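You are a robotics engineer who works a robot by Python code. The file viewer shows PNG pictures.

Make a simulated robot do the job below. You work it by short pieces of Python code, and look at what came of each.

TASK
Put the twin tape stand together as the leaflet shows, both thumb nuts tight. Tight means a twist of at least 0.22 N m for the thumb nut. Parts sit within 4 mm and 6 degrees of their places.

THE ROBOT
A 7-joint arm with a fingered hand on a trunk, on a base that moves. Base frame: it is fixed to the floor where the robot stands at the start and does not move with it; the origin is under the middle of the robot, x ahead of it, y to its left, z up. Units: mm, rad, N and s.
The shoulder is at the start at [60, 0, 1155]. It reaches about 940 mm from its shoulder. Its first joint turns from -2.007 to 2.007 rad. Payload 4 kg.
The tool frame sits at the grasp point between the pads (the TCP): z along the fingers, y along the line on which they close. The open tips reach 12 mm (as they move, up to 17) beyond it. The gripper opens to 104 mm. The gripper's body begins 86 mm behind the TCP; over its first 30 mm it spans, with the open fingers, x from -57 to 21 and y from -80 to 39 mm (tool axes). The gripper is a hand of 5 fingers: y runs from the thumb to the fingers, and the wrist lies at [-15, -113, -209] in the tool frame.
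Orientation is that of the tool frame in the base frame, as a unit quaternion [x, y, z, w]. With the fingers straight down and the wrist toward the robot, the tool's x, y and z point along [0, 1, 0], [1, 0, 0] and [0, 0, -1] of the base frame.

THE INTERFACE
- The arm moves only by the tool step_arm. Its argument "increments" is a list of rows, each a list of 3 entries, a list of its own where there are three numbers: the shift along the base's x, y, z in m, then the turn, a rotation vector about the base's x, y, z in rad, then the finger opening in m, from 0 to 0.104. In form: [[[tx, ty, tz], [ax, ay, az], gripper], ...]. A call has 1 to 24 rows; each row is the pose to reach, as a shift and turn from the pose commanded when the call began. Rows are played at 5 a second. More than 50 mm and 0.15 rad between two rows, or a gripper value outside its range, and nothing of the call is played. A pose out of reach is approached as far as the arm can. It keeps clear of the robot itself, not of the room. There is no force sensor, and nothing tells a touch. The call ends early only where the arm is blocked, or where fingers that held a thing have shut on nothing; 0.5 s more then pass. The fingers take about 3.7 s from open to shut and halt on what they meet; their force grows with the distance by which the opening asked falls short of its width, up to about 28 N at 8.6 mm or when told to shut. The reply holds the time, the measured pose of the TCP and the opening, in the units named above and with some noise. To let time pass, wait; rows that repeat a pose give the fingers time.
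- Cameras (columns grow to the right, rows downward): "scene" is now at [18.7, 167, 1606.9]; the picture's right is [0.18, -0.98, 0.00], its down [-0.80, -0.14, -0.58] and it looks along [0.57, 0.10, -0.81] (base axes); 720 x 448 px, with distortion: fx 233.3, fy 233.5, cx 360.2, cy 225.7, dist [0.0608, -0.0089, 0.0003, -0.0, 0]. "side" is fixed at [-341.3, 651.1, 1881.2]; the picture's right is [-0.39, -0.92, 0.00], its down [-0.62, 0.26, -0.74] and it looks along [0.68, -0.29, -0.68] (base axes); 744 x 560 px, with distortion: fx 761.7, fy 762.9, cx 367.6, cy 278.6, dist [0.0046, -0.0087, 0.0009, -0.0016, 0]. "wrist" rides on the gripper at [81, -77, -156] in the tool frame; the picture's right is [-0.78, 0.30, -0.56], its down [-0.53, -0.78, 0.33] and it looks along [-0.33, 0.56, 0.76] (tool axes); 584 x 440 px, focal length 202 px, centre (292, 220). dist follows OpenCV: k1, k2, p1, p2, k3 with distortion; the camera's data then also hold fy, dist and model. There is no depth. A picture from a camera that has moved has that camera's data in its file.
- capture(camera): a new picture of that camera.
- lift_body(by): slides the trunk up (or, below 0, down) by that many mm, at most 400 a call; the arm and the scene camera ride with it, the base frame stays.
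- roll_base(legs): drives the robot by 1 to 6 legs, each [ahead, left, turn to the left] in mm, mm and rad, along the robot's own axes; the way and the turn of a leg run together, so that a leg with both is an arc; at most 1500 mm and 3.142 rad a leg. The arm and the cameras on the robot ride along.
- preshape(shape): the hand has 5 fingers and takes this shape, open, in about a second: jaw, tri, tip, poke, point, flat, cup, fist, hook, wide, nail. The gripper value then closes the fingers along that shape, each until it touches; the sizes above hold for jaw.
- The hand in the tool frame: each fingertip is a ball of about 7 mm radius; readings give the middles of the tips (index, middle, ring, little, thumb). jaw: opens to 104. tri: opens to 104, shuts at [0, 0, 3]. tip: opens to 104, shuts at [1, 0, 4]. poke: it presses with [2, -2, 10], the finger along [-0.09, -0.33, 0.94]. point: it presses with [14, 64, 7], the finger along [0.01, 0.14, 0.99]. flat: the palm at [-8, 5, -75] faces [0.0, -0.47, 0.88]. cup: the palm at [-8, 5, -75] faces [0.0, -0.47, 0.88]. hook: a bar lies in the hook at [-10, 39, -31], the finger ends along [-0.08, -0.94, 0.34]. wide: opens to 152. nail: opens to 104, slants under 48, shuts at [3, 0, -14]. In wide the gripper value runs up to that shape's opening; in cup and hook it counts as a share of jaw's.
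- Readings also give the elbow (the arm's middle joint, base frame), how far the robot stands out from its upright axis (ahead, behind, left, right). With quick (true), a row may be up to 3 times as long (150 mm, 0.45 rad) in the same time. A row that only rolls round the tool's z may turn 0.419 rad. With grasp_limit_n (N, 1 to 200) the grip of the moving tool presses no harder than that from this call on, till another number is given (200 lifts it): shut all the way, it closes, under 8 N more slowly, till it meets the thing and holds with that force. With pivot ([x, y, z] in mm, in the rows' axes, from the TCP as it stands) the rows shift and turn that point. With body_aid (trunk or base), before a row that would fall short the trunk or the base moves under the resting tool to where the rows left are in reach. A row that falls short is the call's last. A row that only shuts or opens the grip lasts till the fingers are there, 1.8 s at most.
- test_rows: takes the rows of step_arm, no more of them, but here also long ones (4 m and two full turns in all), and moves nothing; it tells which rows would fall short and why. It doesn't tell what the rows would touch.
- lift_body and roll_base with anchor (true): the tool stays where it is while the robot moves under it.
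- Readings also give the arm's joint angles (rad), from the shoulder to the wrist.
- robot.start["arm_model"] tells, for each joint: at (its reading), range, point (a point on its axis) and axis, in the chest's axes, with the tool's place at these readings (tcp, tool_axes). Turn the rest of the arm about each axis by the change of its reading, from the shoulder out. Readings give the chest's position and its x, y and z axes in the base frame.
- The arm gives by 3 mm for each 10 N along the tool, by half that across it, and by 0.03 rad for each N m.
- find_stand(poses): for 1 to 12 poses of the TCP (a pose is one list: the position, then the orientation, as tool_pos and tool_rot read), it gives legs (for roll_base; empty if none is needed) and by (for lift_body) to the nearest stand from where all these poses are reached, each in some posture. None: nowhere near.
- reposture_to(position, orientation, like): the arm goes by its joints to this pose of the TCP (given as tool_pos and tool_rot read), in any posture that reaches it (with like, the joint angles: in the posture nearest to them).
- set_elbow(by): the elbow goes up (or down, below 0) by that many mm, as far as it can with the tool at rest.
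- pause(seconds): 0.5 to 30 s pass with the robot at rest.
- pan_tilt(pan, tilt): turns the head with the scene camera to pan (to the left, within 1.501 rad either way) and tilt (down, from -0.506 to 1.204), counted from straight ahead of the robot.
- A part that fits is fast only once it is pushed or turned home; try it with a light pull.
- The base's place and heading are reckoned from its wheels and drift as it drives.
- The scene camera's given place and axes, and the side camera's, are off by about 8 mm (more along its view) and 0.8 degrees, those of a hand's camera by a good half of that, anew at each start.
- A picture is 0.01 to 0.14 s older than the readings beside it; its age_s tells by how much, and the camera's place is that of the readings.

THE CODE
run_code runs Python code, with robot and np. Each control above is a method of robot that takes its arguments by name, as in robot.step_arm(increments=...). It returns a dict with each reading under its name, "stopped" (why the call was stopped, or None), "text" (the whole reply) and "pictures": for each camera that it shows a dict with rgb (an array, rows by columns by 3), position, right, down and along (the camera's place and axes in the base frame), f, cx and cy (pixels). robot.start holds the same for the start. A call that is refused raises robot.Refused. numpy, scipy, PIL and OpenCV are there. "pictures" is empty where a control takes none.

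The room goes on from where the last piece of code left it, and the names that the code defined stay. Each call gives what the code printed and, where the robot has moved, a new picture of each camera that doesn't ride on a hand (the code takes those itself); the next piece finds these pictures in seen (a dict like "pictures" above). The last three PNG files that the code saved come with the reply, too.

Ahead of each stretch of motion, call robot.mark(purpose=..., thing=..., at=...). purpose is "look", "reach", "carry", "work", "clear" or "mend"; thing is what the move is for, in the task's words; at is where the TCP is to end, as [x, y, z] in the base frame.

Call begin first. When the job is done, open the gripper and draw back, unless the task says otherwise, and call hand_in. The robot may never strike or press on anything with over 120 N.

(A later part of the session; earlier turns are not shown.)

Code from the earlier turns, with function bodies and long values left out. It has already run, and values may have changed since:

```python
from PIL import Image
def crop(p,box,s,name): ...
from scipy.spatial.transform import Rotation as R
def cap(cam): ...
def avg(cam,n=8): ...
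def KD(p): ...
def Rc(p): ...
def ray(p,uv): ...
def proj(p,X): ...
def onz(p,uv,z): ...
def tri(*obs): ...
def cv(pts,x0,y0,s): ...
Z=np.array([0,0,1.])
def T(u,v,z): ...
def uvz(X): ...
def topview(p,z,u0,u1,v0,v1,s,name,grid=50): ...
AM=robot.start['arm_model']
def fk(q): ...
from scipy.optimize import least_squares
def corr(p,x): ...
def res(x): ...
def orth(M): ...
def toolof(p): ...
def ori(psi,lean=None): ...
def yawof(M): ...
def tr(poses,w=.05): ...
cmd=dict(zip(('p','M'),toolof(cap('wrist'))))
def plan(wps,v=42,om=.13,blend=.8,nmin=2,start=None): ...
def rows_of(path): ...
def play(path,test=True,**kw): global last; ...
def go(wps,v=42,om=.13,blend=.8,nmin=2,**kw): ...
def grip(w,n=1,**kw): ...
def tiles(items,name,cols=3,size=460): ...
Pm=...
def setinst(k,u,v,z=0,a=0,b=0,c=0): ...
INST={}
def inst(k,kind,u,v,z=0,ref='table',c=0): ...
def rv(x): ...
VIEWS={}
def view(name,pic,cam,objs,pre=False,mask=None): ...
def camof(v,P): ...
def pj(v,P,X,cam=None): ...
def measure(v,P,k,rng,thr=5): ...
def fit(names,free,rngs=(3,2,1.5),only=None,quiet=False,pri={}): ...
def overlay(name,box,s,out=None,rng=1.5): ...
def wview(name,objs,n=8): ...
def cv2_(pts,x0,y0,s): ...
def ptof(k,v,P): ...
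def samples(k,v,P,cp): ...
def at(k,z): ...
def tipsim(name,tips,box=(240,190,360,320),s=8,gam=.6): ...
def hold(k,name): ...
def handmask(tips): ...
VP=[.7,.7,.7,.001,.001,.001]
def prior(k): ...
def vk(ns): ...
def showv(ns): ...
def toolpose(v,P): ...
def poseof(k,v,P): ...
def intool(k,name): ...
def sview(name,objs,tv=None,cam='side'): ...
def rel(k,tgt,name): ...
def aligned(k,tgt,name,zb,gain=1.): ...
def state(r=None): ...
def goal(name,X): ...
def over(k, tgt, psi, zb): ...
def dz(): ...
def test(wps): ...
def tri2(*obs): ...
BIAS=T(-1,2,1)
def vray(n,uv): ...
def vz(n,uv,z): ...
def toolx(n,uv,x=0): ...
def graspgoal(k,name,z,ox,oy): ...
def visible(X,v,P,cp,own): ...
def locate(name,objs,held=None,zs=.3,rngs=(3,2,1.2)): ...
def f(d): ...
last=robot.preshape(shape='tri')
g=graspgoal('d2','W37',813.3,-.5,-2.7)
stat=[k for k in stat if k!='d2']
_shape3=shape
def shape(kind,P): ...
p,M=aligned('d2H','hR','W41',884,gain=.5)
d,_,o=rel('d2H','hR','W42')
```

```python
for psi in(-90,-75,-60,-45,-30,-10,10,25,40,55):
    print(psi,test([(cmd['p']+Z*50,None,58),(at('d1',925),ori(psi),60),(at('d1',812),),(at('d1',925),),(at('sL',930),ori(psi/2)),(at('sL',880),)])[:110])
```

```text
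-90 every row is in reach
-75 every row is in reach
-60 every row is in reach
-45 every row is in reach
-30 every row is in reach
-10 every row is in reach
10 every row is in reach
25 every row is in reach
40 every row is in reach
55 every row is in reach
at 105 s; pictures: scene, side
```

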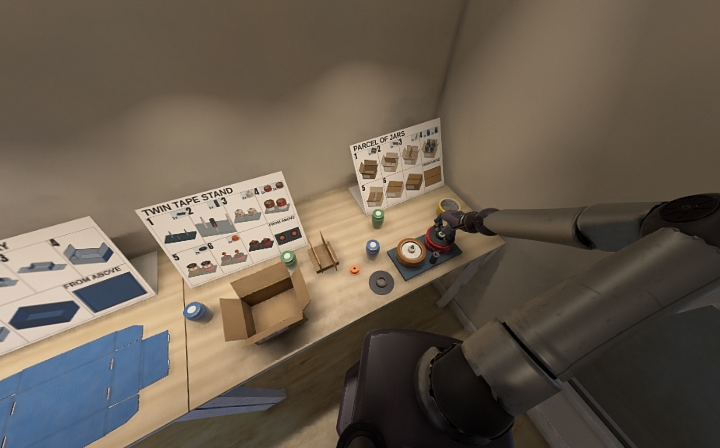

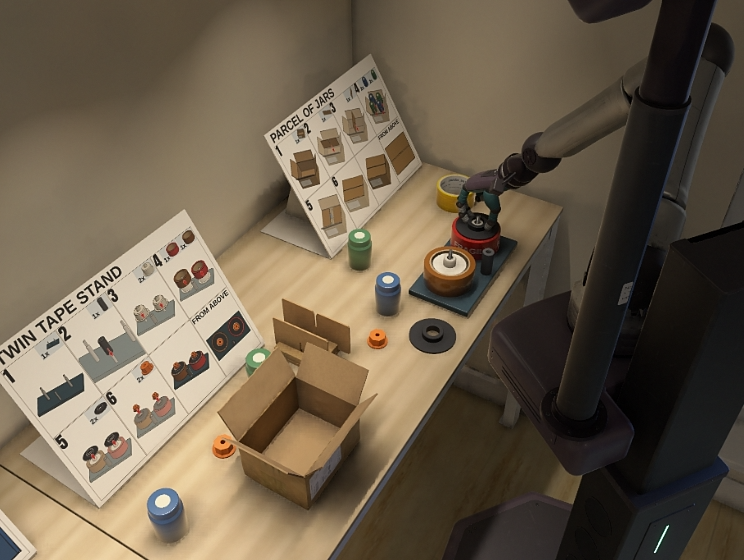

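```python
robot.mark(purpose='clear',thing='right disc',at=list(cmd['p']+Z*3))
play([(cmd['p']+Z*2,cmd['M'],54),(cmd['p']+Z*2.5,cmd['M'],54),(cmd['p']+Z*3,cmd['M'],54),(cmd['p']+Z*3.5,cmd['M'],54)])
assert last['width']>46
inst('dR','disc',571.9,-482.6,z=54,ref='plate');stat=stat+['dR']
M=ori(-10);g=at('d1',813)+M[:,1]*3.5+M[:,0]*.8-BIAS
robot.mark(purpose='reach',thing='left disc',at=list(g))
go([(cmd['p']+Z*52,None,60),(g+Z*120,M),(g+Z*28,)],blend=.8,v=38)
locate('W44',stat)
overlay('W44',(0,0,584,440),2.3,'a.png');print(toolpose(VIEWS['W44'],Pm)[0],intool('d1','W44')[0])
```

```text
tcp [ 578.03 -481.29  884.6 ] yaw -9.8 | off cmd [0.29 3.07 1.39] rot [0.03 0.22 0.2 ] | w 55.2 t 105.9 None q [0.845, 0.937, 0.714, 1.881, -0.716, 0.065, -0.243]
tcp [ 538.74 -207.68  840.2 ] yaw -9.8 | off cmd [1.98 1.58 0.2 ] rot [-0.02  0.36  0.2 ] | w 58.1 t 110.1 None q [-0.199, 0.81, 0.208, 2.447, 0.073, -0.745, -0.239]
W44 [-2.91 -1.87 -0.67 -0.04  0.06  0.03]
[ 536.1  -205.06  840.08] [-2.97 -3.29 39.49]
at 110 s; pictures: scene, side, a.png
```

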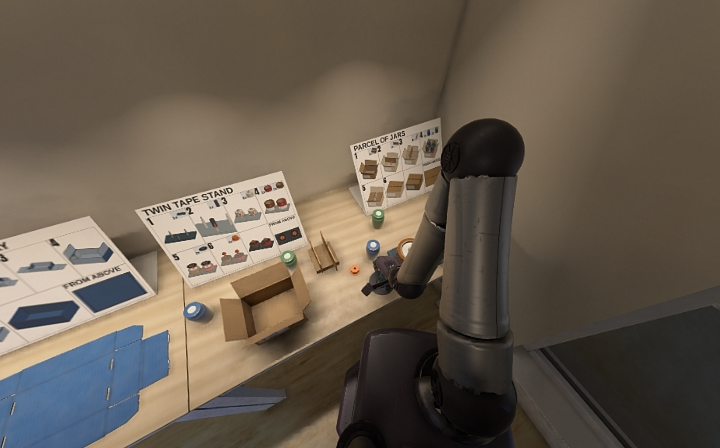

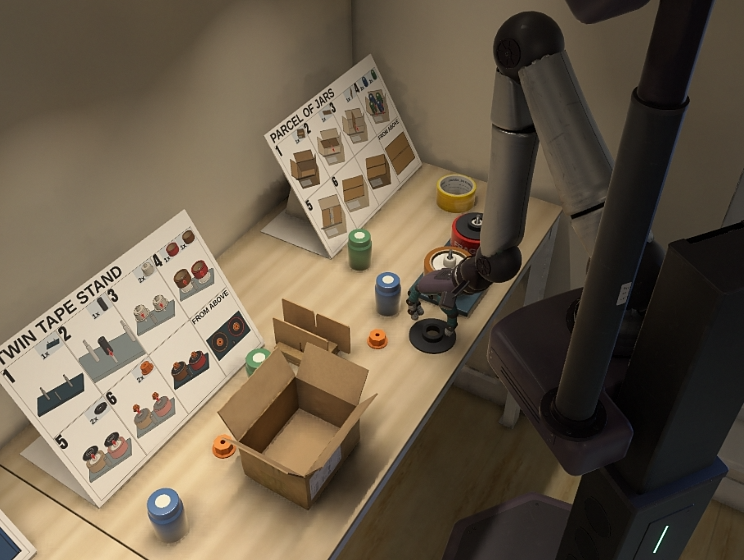

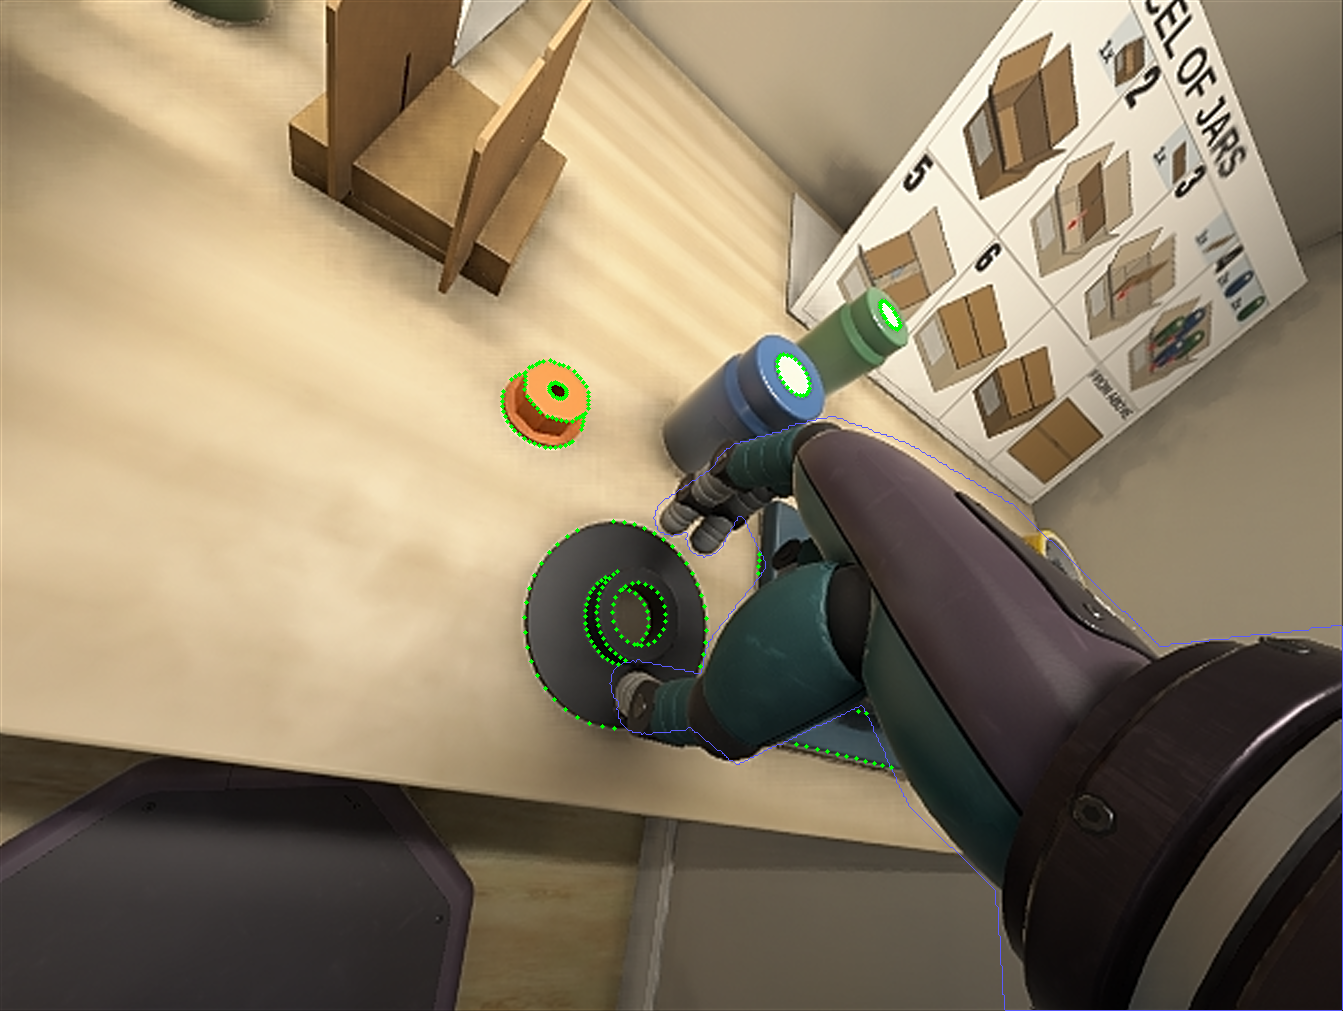

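```python
g=graspgoal('d1','W44',813.3,-1,-3.7)
go([(g,)],v=12)
locate('W45',stat);hold('d1','W45')
grip(0,grasp_limit_n=12)
stat=[k for k in stat if k!='d1']
fit(['W34','W36','W41','W42','W43'],['hL.u','hL.v','hL.z','bL.u','bL.v','bL.z'],only=['hL','bL'],rngs=(1.5,1.2))
p,M=over('d1H','hL',-10,888)
robot.mark(purpose='carry',thing='left disc',at=list(p-Z*20))
go([(cmd['p']+Z*18,)],v=12)
locate('W46',stat,'d1H',zs=2);print(last['fingertips'])
overlay('W46',(180,160,380,370),4.5,'a.png')
assert abs(Pm['d1H.z']-13.5)<2.2 and abs(Pm['d1H.a'])<.08 and abs(Pm['d1H.b'])<.08
p,M=over('d1H','hL',-10,888);p=p-BIAS
go([(cmd['p']+Z*100,),(p+Z*32,M),(p,)],blend=.7,v=32)
locate('W47',stat,'d1H',zs=1);rel('d1H','hL','W47')
overlay('W47',(60,60,460,420),3,'a.png')
```

```text
tcp [ 538.31 -209.46  815.8 ] yaw -10.0 | off cmd [1.65 1.82 2.59] rot [-0.04  0.11  0.04] | w 57.9 t 111.6 None q [-0.194, 0.923, 0.19, 2.41, 0.042, -0.82, -0.241]
W45 [-1.62  0.8  -2.91  0.03  0.07 -0.05]
expected in tool [-0.38 -3.13 14.41]
tcp [ 538.33 -209.6   816.3 ] yaw -9.9 | off cmd [1.67 1.68 3.09] rot [-0.06 -0.15  0.1 ] | w 31.0 t 114.2 None q [-0.192, 0.923, 0.19, 2.412, 0.038, -0.826, -0.241]
[[8.8, 19.5, 4.4], [-9.6, 18.1, 4.6], [-26.1, -8.6, -62.2], [-36.1, -7.9, -67.7], [-0.5, -31.0, 3.0]]
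n 1108 cost/n 0.198 hL.u=571.15±0.09 hL.v=-349.85±0.09 hL.z=1.47±0.26 bL.u=570.87±0.03 bL.v=-349.46±0.03 bL.z=5.47±0.06
tcp [ 536.08 -210.31  833.5 ] yaw -9.9 | off cmd [-0.58  0.97  2.29] rot [-0.09  0.21  0.1 ] | w 30.4 t 115.4 None q [-0.19, 0.845, 0.197, 2.442, 0.052, -0.773, -0.237]
W46 [-1.94  0.22 -0.76 -0.04 -0.    0.06]
n 94 cost/n 0.182 d1H.u=-0.47±0.24 d1H.v=-7.19±0.26 d1H.z=14.46±0.52 d1H.a=1.23°±0.56 d1H.b=-1.05°±0.53
[[9.6, 19.7, 5.7], [-9.6, 18.1, 4.6], [-24.6, -3.9, -64.8], [-37.5, -5.2, -70.5], [-0.4, -29.5, 2.6]]
tcp [ 579.52 -350.91  903.9 ] yaw -9.8 | off cmd [0.56 1.94 2.28] rot [-0.05  0.1   0.2 ] | w 29.6 t 118.8 None q [0.407, 0.649, 0.415, 2.21, -0.494, -0.264, -0.084]
W47 [-2.82  0.34 -1.65 -0.02  0.01  0.02]
n 90 cost/n 0.171 d1H.u=-0.64±0.25 d1H.v=-7.35±0.30 d1H.z=14.63±0.56 d1H.a=0.64°±0.59 d1H.b=-0.91°±0.53
d1H bottom [ 570.13 -348.57  888.7 ] target-bottom [  1.03  -1.28 -72.12] lean(deg,u,v) [-0.53  0.07] true tcp [ 577.14 -349.37  903.49]
at 119 s; pictures: scene, side, a.png
```

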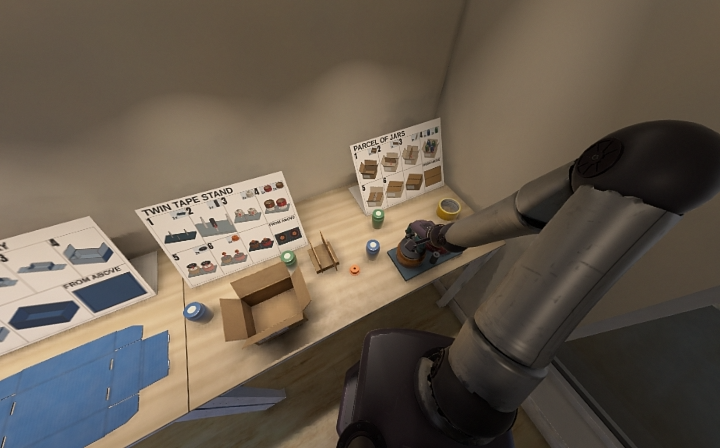

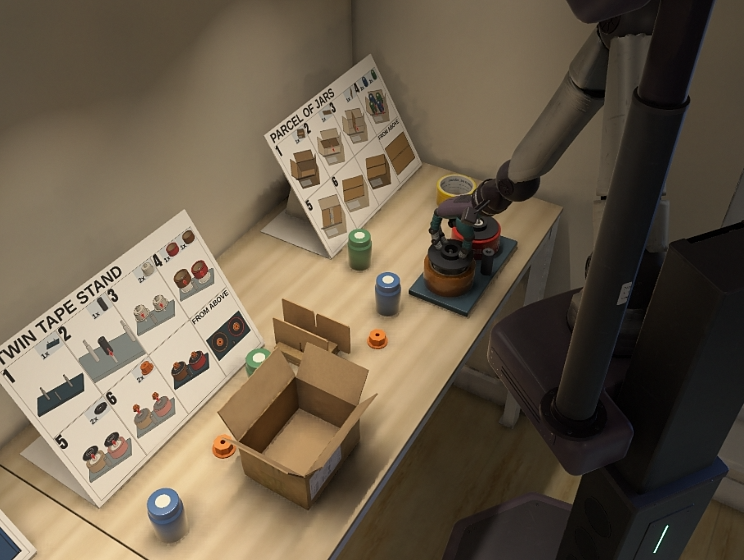

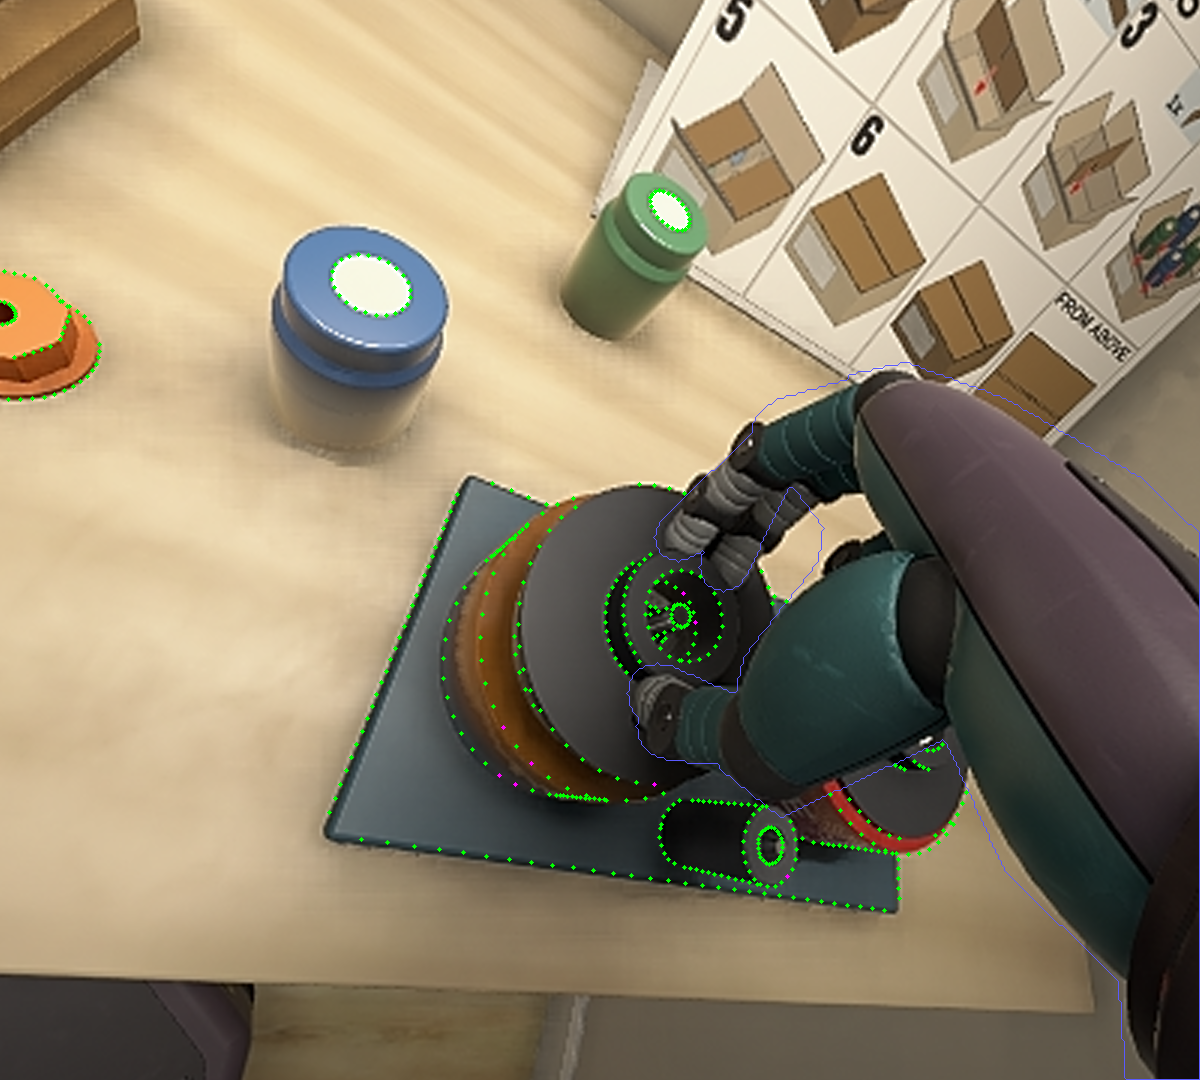

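```python
p,M=aligned('d1H','hL','W47',884,gain=.5)
go([(p,M),(p-Z*9,)],v=5,blend=0)
locate('W48',stat,'d1H',zs=1);d,_,o=rel('d1H','hL','W48')
overlay('W48',(160,160,400,380),5,'a.png')
if abs(o[2]-875)<2:
    go([(cmd['p']+T(0,0,867.3-o[2]),)],v=6)
    locate('W49',stat,'d1H',zs=1);rel('d1H','hL','W49')
    overlay('W49',(160,160,400,380),5,'a.png')
_shape4=shape
def shape(kind,P):
    if kind=='nut':return [(P['n.rf'],0,P['n.hf'],'fb'),(P['n.ro']*.92,P['n.hf'],P['n.h'],'')],[(P['n.ri'],P['n.h'])]
    return _shape4(kind,P)
fit(['W21','W23','W28','W29','W44','W45','W46','W17','W18'],['n.rf','n.hf','n.ro','n.h','n.ri','n1.u','n1.v','n1.c'],only=['n1'],rngs=(1.5,1.2))
ims=[]
for n in('W23','W45','W46'):
    c=pj(VIEWS[n],Pm,[Pm['n1.u'],Pm['n1.v'],810])[0].round();ims.append(overlay(n,(c[0]-40,c[1]-40,c[0]+40,c[1]+40),7))
Image.fromarray(np.hstack(ims)).save('b.png')
```

```text
d1H bottom [ 570.13 -348.57  888.7 ] target-bottom [  1.03  -1.28 -72.12] lean(deg,u,v) [-0.53  0.07] true tcp [ 577.14 -349.37  903.49]
tcp [ 579.74 -352.31  889.  ] yaw -9.6 | off cmd [-0.32  1.83  1.11] rot [-0.13 -0.06  0.36] | w 29.6 t 120.2 None q [0.372, 0.696, 0.375, 2.194, -0.478, -0.3, -0.108]
W48 [-2.17 -0.14 -0.94  0.01 -0.01  0.12]
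n 85 cost/n 0.141 d1H.u=0.02±0.21 d1H.v=-7.95±0.25 d1H.z=13.83±0.47 d1H.a=1.03°±0.55 d1H.b=-0.23°±0.52
d1H bottom [ 571.18 -348.9   874.29] target-bottom [ -0.03  -0.95 -57.72] lean(deg,u,v) [-0.26 -0.73] true tcp [ 578.7  -350.45  888.28]
tcp [ 580.48 -353.84  884.5 ] yaw -9.8 | off cmd [0.42 0.3  3.6 ] rot [-0.07  0.09  0.2 ] | w 29.9 t 121.3 None q [0.36, 0.71, 0.361, 2.19, -0.471, -0.311, -0.115]
W49 [-2.16  0.4  -0.23 -0.03  0.02  0.1 ]
n 81 cost/n 0.141 d1H.u=0.57±0.20 d1H.v=-7.96±0.23 d1H.z=13.85±0.48 d1H.a=1.65°±0.54 d1H.b=-1.44°±0.53
d1H bottom [ 571.02 -348.83  869.43] target-bottom [  0.14  -1.01 -52.86] lean(deg,u,v) [0.7  0.43] true tcp [ 578.48 -350.92  883.41]
n 715 cost/n 0.088 n.rf=20.28±0.06 n.hf=1.24±0.26 n.ro=16.11±0.04 n.h=18.28±0.08 n.ri=4.09±0.04 n1.u=617.51±0.05 n1.v=-140.59±0.04 n1.c=19.23°±0.65
at 121 s; pictures: scene, side, a.png, b.png
```

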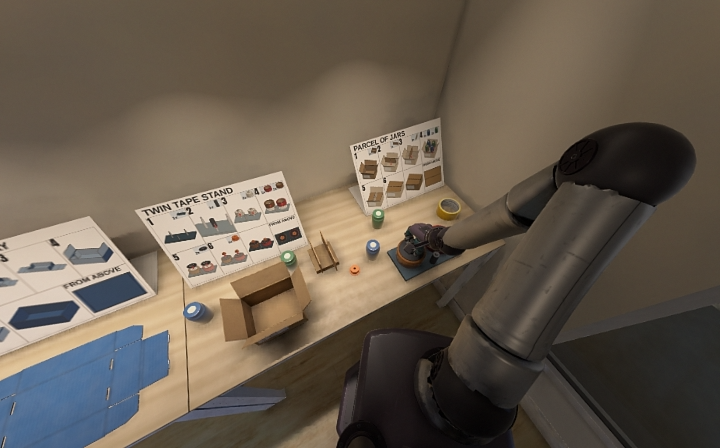

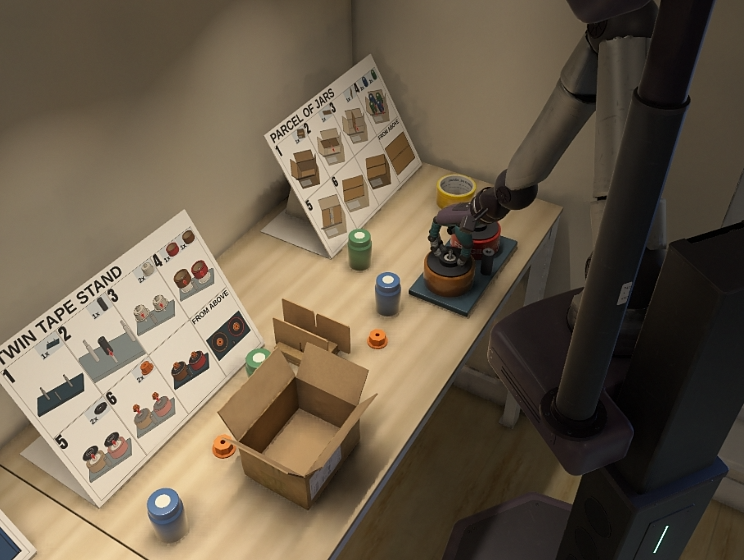

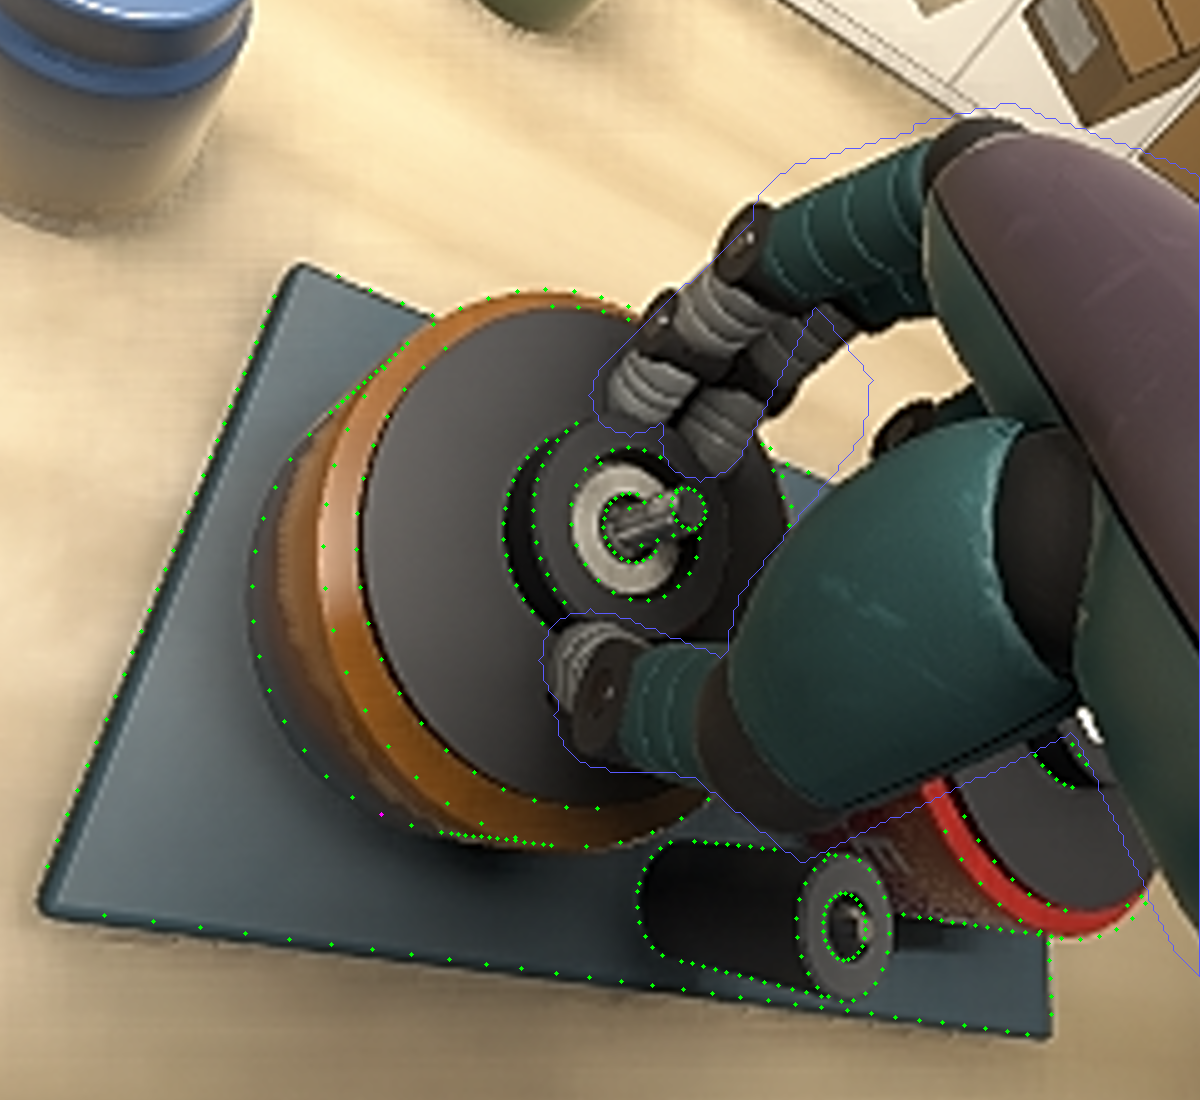

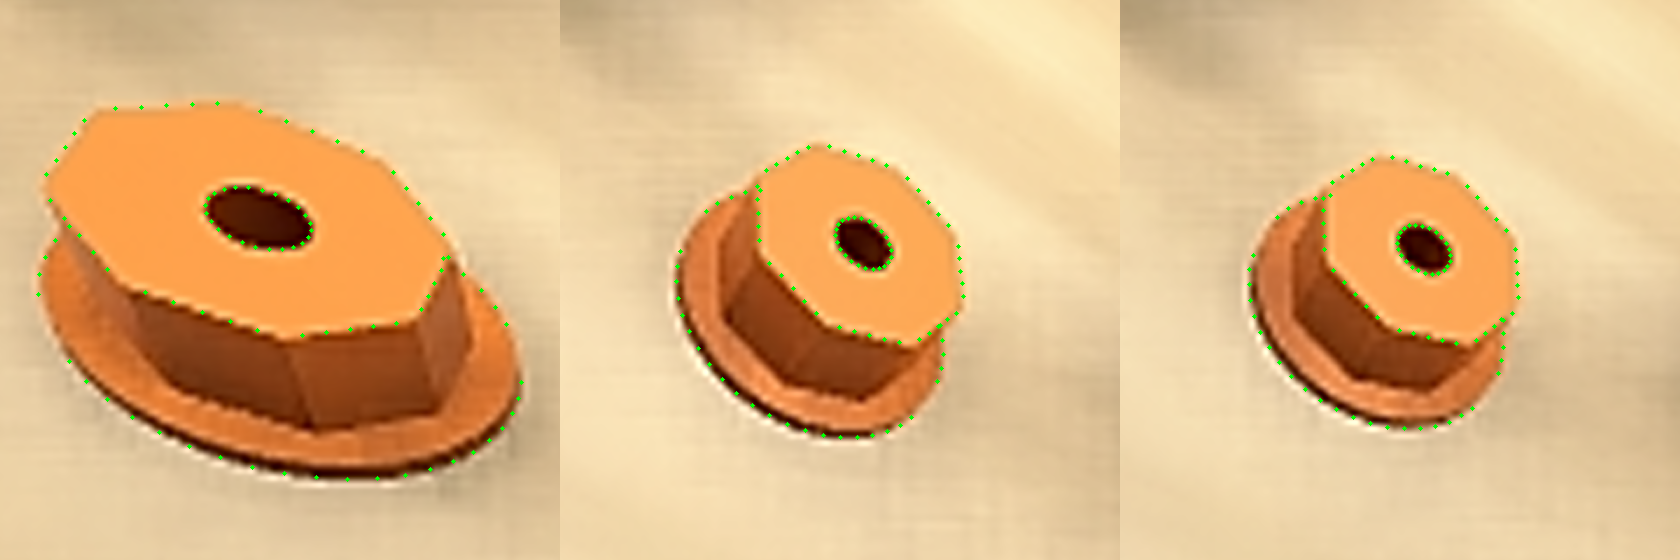

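```python
robot.mark(purpose='clear',thing='left disc',at=list(cmd['p']+Z*62))
play([(cmd['p']+Z*z,cmd['M'],54) for z in(1.5,2,2.5,3)])
assert last['width']>46
inst('dL','disc',571.1,-349.3,z=54,ref='plate');stat=stat+['dL']
def trunk(by):
    global last
    last=robot.lift_body(by=by);cmd['p']=cmd['p']+Z*by;state(last)
trunk(60)
M=ori(19.2);g=at('n1',813)+M[:,1]*4+M[:,0]*.5-BIAS
robot.mark(purpose='reach',thing='first thumb nut',at=list(g))
go([(g+Z*105,M,48),(g+Z*35,)],blend=.8,v=36)
locate('W50',stat)
overlay('W50',(0,0,584,440),2.3,'a.png');print(toolpose(VIEWS['W50'],Pm)[0],intool('n1','W50')[0],intool('jb','W50')[0])
```

```text
tcp [ 580.35 -353.5   885.3 ] yaw -9.8 | off cmd [0.3  0.64 1.4 ] rot [-0.03 -0.02  0.2 ] | w 54.1 t 122.7 None q [0.365, 0.709, 0.365, 2.19, -0.473, -0.309, -0.113]
tcp [ 580.09 -353.68  945.1 ] yaw -9.8 | off cmd [0.04 0.45 1.2 ] rot [-0.03 -0.02  0.2 ] | w 54.1 t 124.1 None q [0.351, 0.709, 0.349, 2.19, -0.489, -0.316, -0.093]
tcp [ 622.33 -138.85  849.2 ] yaw 19.5 | off cmd [0.21 1.95 2.2 ] rot [-0.14  0.18  0.27] | w 48.9 t 126.7 None q [-0.278, 1.009, 0.251, 2.112, -0.284, -0.524, -0.332]
W50 [-1.4   0.98  0.77 -0.    0.04  0.04]
[ 621.63 -138.43  847.65] [-0.6  -4.55 47.05] [-95.21  -6.62  47.21]
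at 127 s; pictures: scene, side, a.png
```

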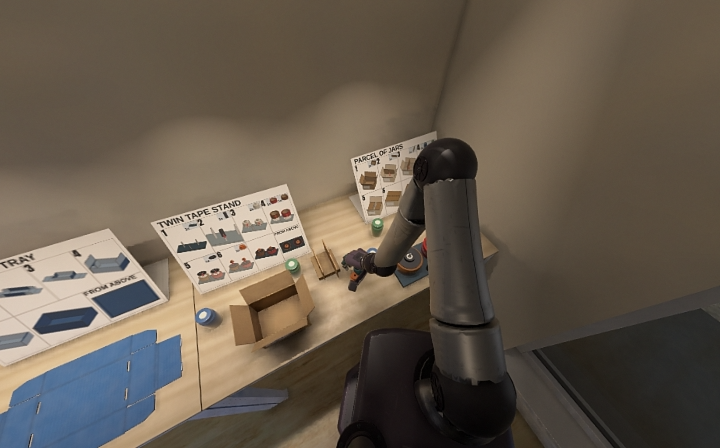

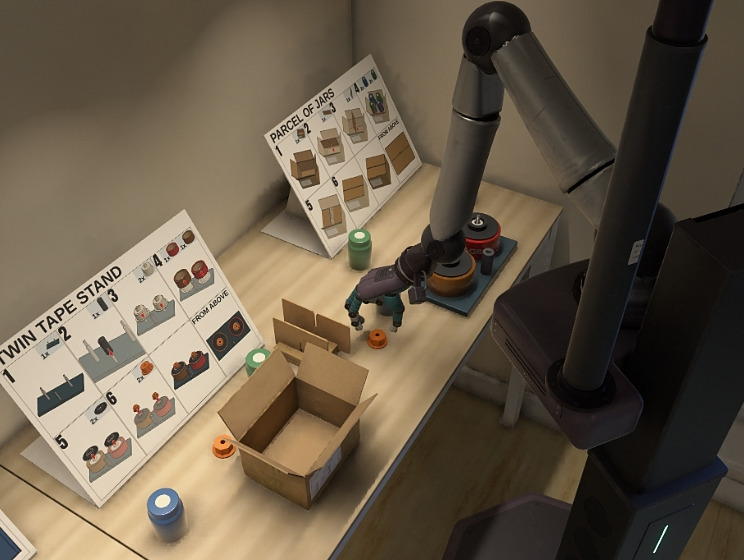

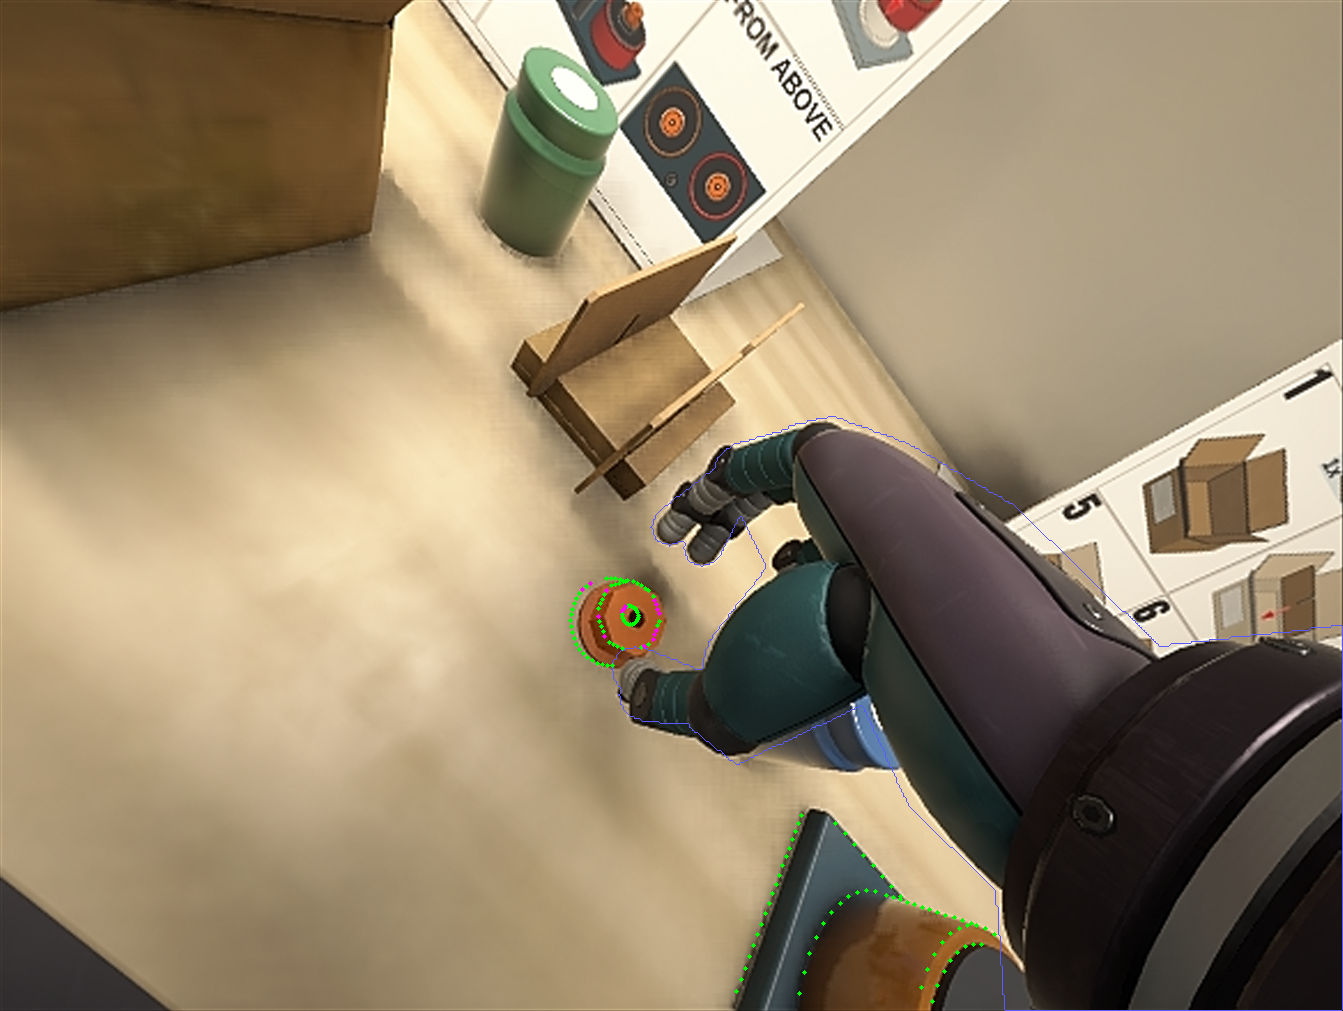

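```python
def fit(names,free,rngs=(3,2,1.5),only=None,quiet=False,pri={}):
    for rng in rngs:
        obs=[(VIEWS[n],[(k,measure(VIEWS[n],Pm,k,rng)) for k in VIEWS[n]['objs'] if only is None or k in only]) for n in names]
        obs=[(v,[(k,m) for k,m in l if m['ok'].sum()>3]) for v,l in obs]
        pr=np.array([pri.get(k) or prior(k) for k in free]);c=max(1,rng/1.2)**1.5
        def f(x):
            P=dict(Pm);P.update(zip(free,x));r=[]
            for v,l in obs:
                cam=camof(v,P)
                for k,m in l:
                    o=m['ok'];X=samples(k,v,P,cam[0])[0][o];r.append(((pj(v,P,X,cam)-m['m'][o])*m['n'][o]).sum(1)*m['w'][o])
            r=np.concatenate(r)/.3/c;r=c*np.sign(r)*np.sqrt(np.log1p(r*r))
            return np.r_[r*.6,(x-pr[:,0])/pr[:,1]]
        s=least_squares(f,[Pm[k] for k in free],x_scale='jac',method='lm' if len(free)<15 else 'trf',max_nfev=200 if len(free)<15 else 12,ftol=1e-4);Pm.update(zip(free,s.x))
    sd=np.sqrt(np.diag(np.linalg.inv(s.jac.T@s.jac)))
    if not quiet:print('n',len(s.fun),'cost/n %.3f'%(2*s.cost/len(s.fun)),' '.join((f'{k}={Pm[k]:.2f}±{e:.2f}' if prior(k)[1]>.11 else f'{k}={np.degrees(Pm[k]):.2f}°±{np.degrees(e):.2f}') for k,e in zip(free,sd) if k.split('.')[0] not in VIEWS))
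    return len(s.fun),round(2*s.cost/len(s.fun),3)
def locate(name,objs,held=None,zs=.3,rngs=(4,3,2,1.2)):
    wview(name,objs+([held] if held else []))
    m=[-1.5,-.3,-.8,0,0,0];pri={k:(a,b) for k,a,b in zip(vk([name]),m,VP)};Pm.update({k:a[0] for k,a in pri.items()})
    try:print(fit([name],vk([name]),only=objs,quiet=True,rngs=rngs,pri=pri),end=' ');showv([name])
    except ValueError:print('no landmarks')
    if held:fit([name],[held+'.'+a for a in ('uvzabc' if INST[held][0]=='nut' else 'uvzab')],only=[held],pri={held+'.z':(Pm[held+'.z'],zs)},rngs=rngs)
locate('W50',stat)
overlay('W50',(150,100,450,440),3,'a.png');print(toolpose(VIEWS['W50'],Pm)[0],intool('n1','W50')[0],intool('jb','W50')[0])
```

```text
(158, np.float64(0.264)) W50 [-3.97 -1.27 -2.   -0.01  0.05  0.12]
[ 619.76 -134.7   849.07] [-4.7  -4.   48.48] [-99.31  -6.19  48.69]
at 127 s; pictures: a.png
```

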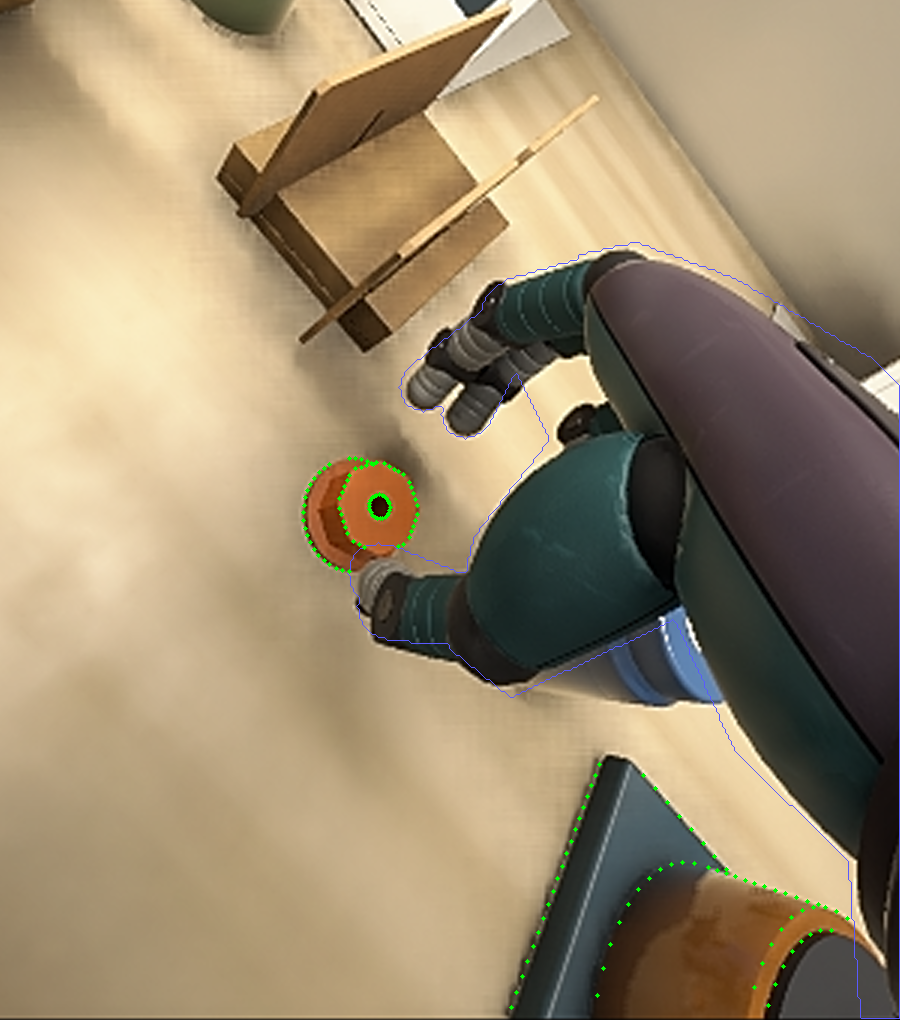

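```python
g=graspgoal('n1','W50',813.3,-.7,-3.5)
go([(g,)],v=14)
locate('W51',stat);hold('n1','W51')
grip(0,grasp_limit_n=10)
stat=[k for k in stat if k!='n1']
locate('W52',stat,'n1H')
Image.fromarray(np.hstack([overlay('W51',(240,210,350,320),8),overlay('W52',(240,210,350,320),8)])).save('a.png')
```

```text
tcp [ 624.04 -143.45  812.2 ] yaw 19.5 | off cmd [1.1  1.42 0.98] rot [-0.23  0.12  0.27] | w 48.9 t 128.0 None q [-0.278, 1.127, 0.229, 2.049, -0.305, -0.574, -0.349]
(130, np.float64(0.362)) W51 [-2.33 -2.49 -2.11  0.02 -0.02  0.09]
expected in tool [ 0.05 -2.9  12.06]
tcp [ 623.7  -143.08  813.1 ] yaw 19.5 | off cmd [0.76 1.79 1.88] rot [-0.16  0.02  0.27] | w 24.3 t 130.1 None q [-0.276, 1.126, 0.23, 2.049, -0.305, -0.574, -0.349]
[[8.5, 16.6, 4.5], [-9.0, 18.1, 5.1], [-24.8, -6.5, -63.4], [-36.0, -8.1, -68.2], [-1.6, -22.5, 1.5]]
(44, np.float64(0.214)) W52 [-1.69 -0.68 -0.54 -0.01  0.    0.  ]
n 71 cost/n 0.081 n1H.u=0.46±0.23 n1H.v=-4.85±0.30 n1H.z=11.93±0.28 n1H.a=1.77°±0.92 n1H.b=0.15°±0.65 n1H.c=-85.46°±2.26
at 130 s; pictures: scene, side, a.png
```

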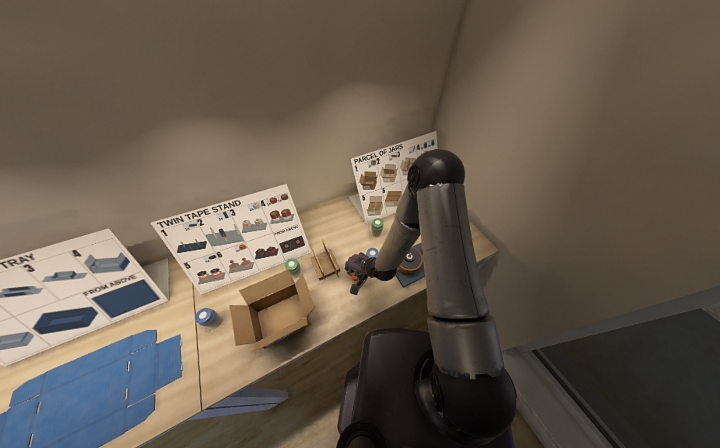

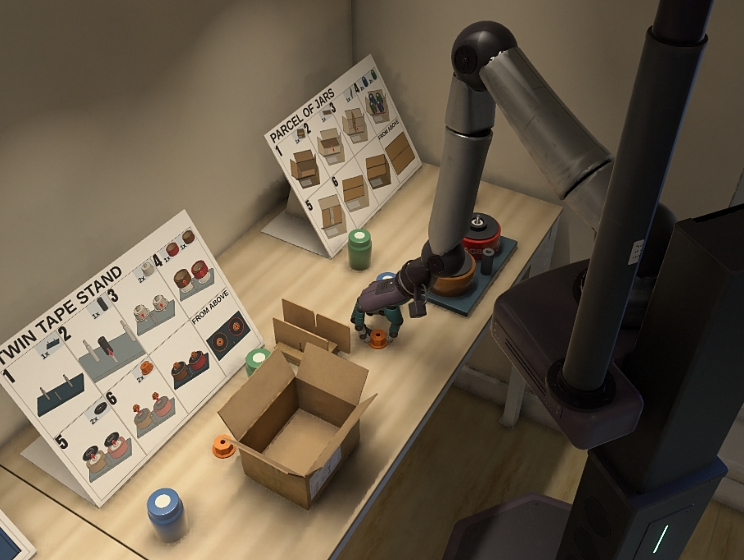

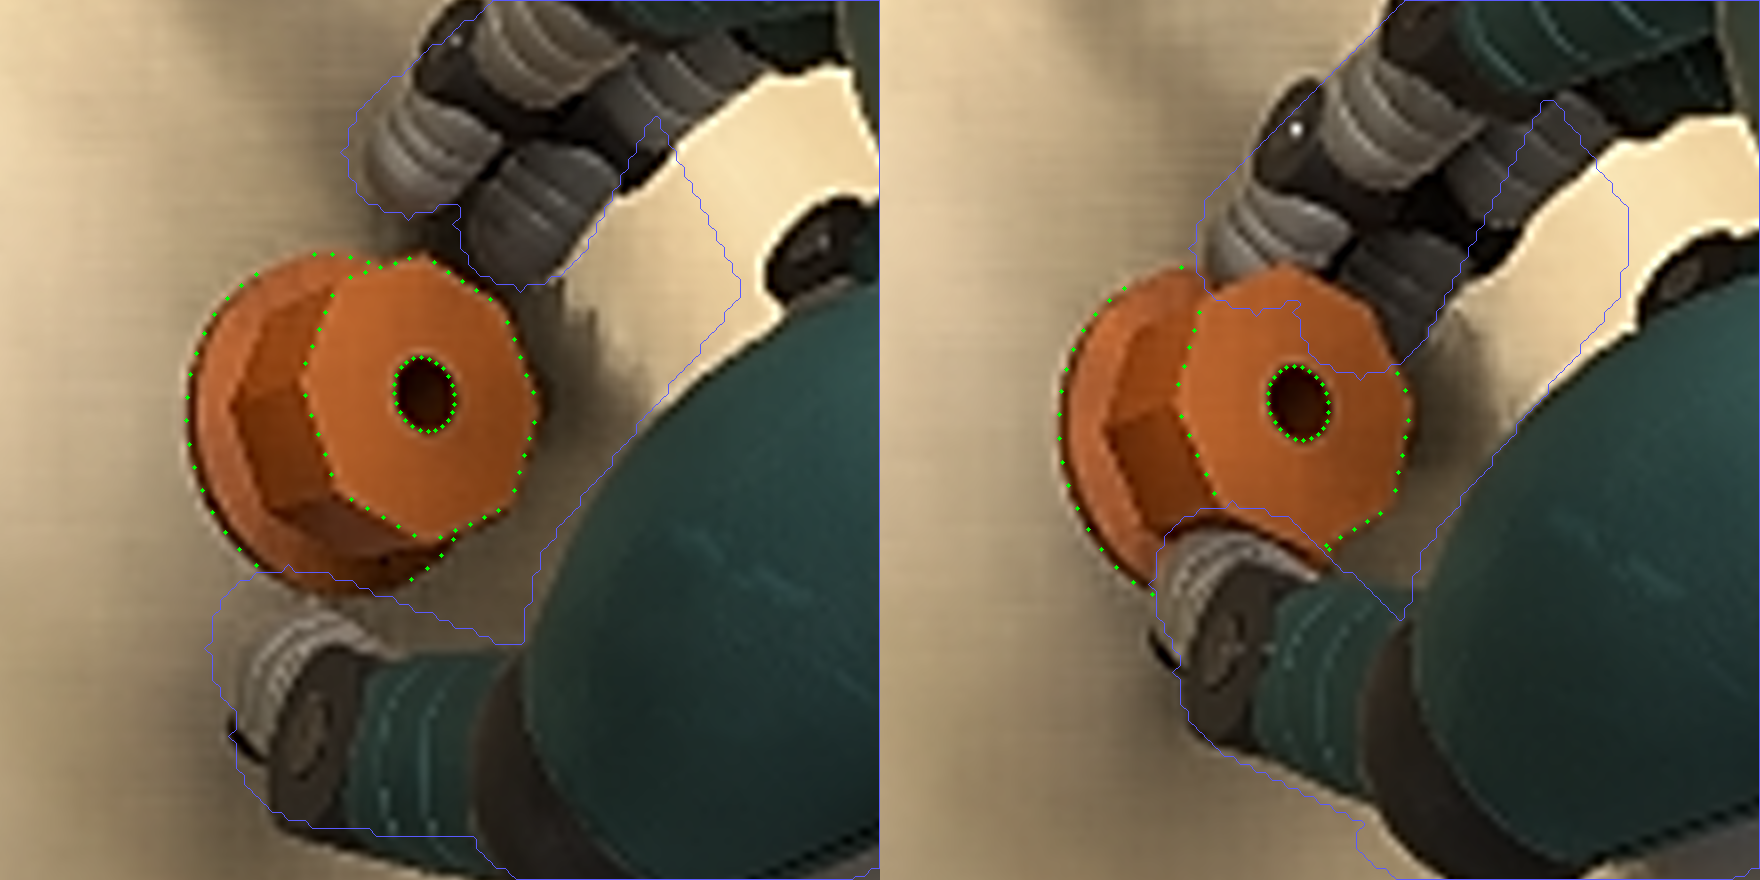

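```python
robot.mark(purpose='carry',thing='first thumb nut',at=list(at('sR',910)))
trunk(125)
locate('W53',stat,'n1H',zs=1)
RNG=np.array(AM['range'])
def sim(path,q=None,every=1):
    q=np.array(last['joint angles'] if q is None else q);ch=np.array(last['chest position']);out=[]
    for p,M,_ in path:
        for it in range(30):
            t,Rt,pts,axs=fk(q);e=np.r_[(p-ch-t)/300,R.from_matrix(M@orth(Rt).T).as_rotvec()]
            if np.linalg.norm(e)<1e-4:break
            J=np.r_[np.cross(axs,t-pts).T/300,axs.T];q=q+.5*J.T@np.linalg.solve(J@J.T+1e-5*np.eye(6),e)
        out.append(np.r_[yawof(M),q])
    return np.array(out)[::every]
p,M=over('n1H','sR',110,903)
path=plan([(p+Z*25,M),(p,)])+[(*over('n1H','sR',a,895),0) for a in range(110,-230,-10)]
print(sim(path,every=2))
print(test([(p+Z*25,M),(p,)]+[over('n1H','sR',a,895) for a in range(110,-230,-30)]))
```

```text
tcp [ 623.36 -143.2   937.8 ] yaw 19.5 | off cmd [0.42 1.67 1.58] rot [-0.14  0.18  0.27] | w 22.6 t 132.1 None q [-0.271, 1.133, 0.237, 2.046, -0.297, -0.572, -0.365]
(174, np.float64(0.304)) W53 [-1.41 -1.58 -2.4   0.02  0.01 -0.03]
n 68 cost/n 0.067 n1H.u=1.48±0.33 n1H.v=-5.17±0.39 n1H.z=11.78±0.59 n1H.a=2.33°±0.96 n1H.b=2.12°±0.72 n1H.c=-83.36°±2.26
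[[  21.03   -0.22    1.14    0.25    2.04   -0.37   -0.55   -0.36]
 [  33.85    0.09    1.17    0.36    1.97   -0.89   -0.35   -0.32]
 [  48.5     0.76    1.61    1.      1.84   -1.31    0.44   -0.71]
 [  63.15    0.86    1.74    1.15    1.66   -1.1     0.81   -1.25]
 [  77.82    0.84    1.77    1.22    1.46   -1.      1.11   -1.62]
 [  92.48    0.77    1.77    1.25    1.23   -0.97    1.38   -1.95]
 [ 106.73    0.68    1.77    1.25    0.99   -0.99    1.59   -2.27]
 [ 110.04    0.63    1.81    1.24    0.88   -1.02    1.62   -2.38]
 [ 100.04    0.69    1.83    1.25    0.91   -0.99    1.54   -2.25]
 [  80.04    0.82    1.84    1.26    1.05   -0.96    1.34   -1.98]
 [  60.04    0.95    1.84    1.24    1.21   -0.96    1.1    -1.69]
 [  40.04    1.05    1.81    1.18    1.37   -1.01    0.81   -1.37]
 [  20.04    1.08    1.71    1.04    1.53   -1.11    0.46   -0.94]
 [   0.04    0.78    1.37    0.55    1.67   -1.05   -0.13   -0.3 ]
 [ -19.96    0.46    1.25    0.23    1.76   -0.45   -0.45   -0.28]
 [ -39.96    0.26    1.23    0.12    1.81    0.04   -0.58   -0.25]
 [ -59.96    0.09    1.22    0.05    1.8     0.52   -0.6    -0.22]
 [ -79.96   -0.06    1.23   -0.      1.74    1.06   -0.58   -0.3 ]
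 [ -99.96   -0.08    1.25    0.04    1.62    1.58   -0.69   -0.49]
 [-119.96   -0.03    1.29    0.14    1.48    1.9    -0.88   -0.55]
 [-139.96    0.01    1.35    0.2     1.32    2.14   -1.08   -0.51]
 [-159.96    0.05    1.41    0.25    1.15    2.33   -1.25   -0.42]
 [-179.96    0.1     1.47    0.28    1.      2.5    -1.39   -0.28]
 [ 160.04    0.16    1.52    0.31    0.88    2.66   -1.48   -0.1 ]
 [ 140.04    0.23    1.55    0.34    0.82    2.81   -1.51    0.1 ]]
every row is in reach
at 132 s; pictures: scene, side
```

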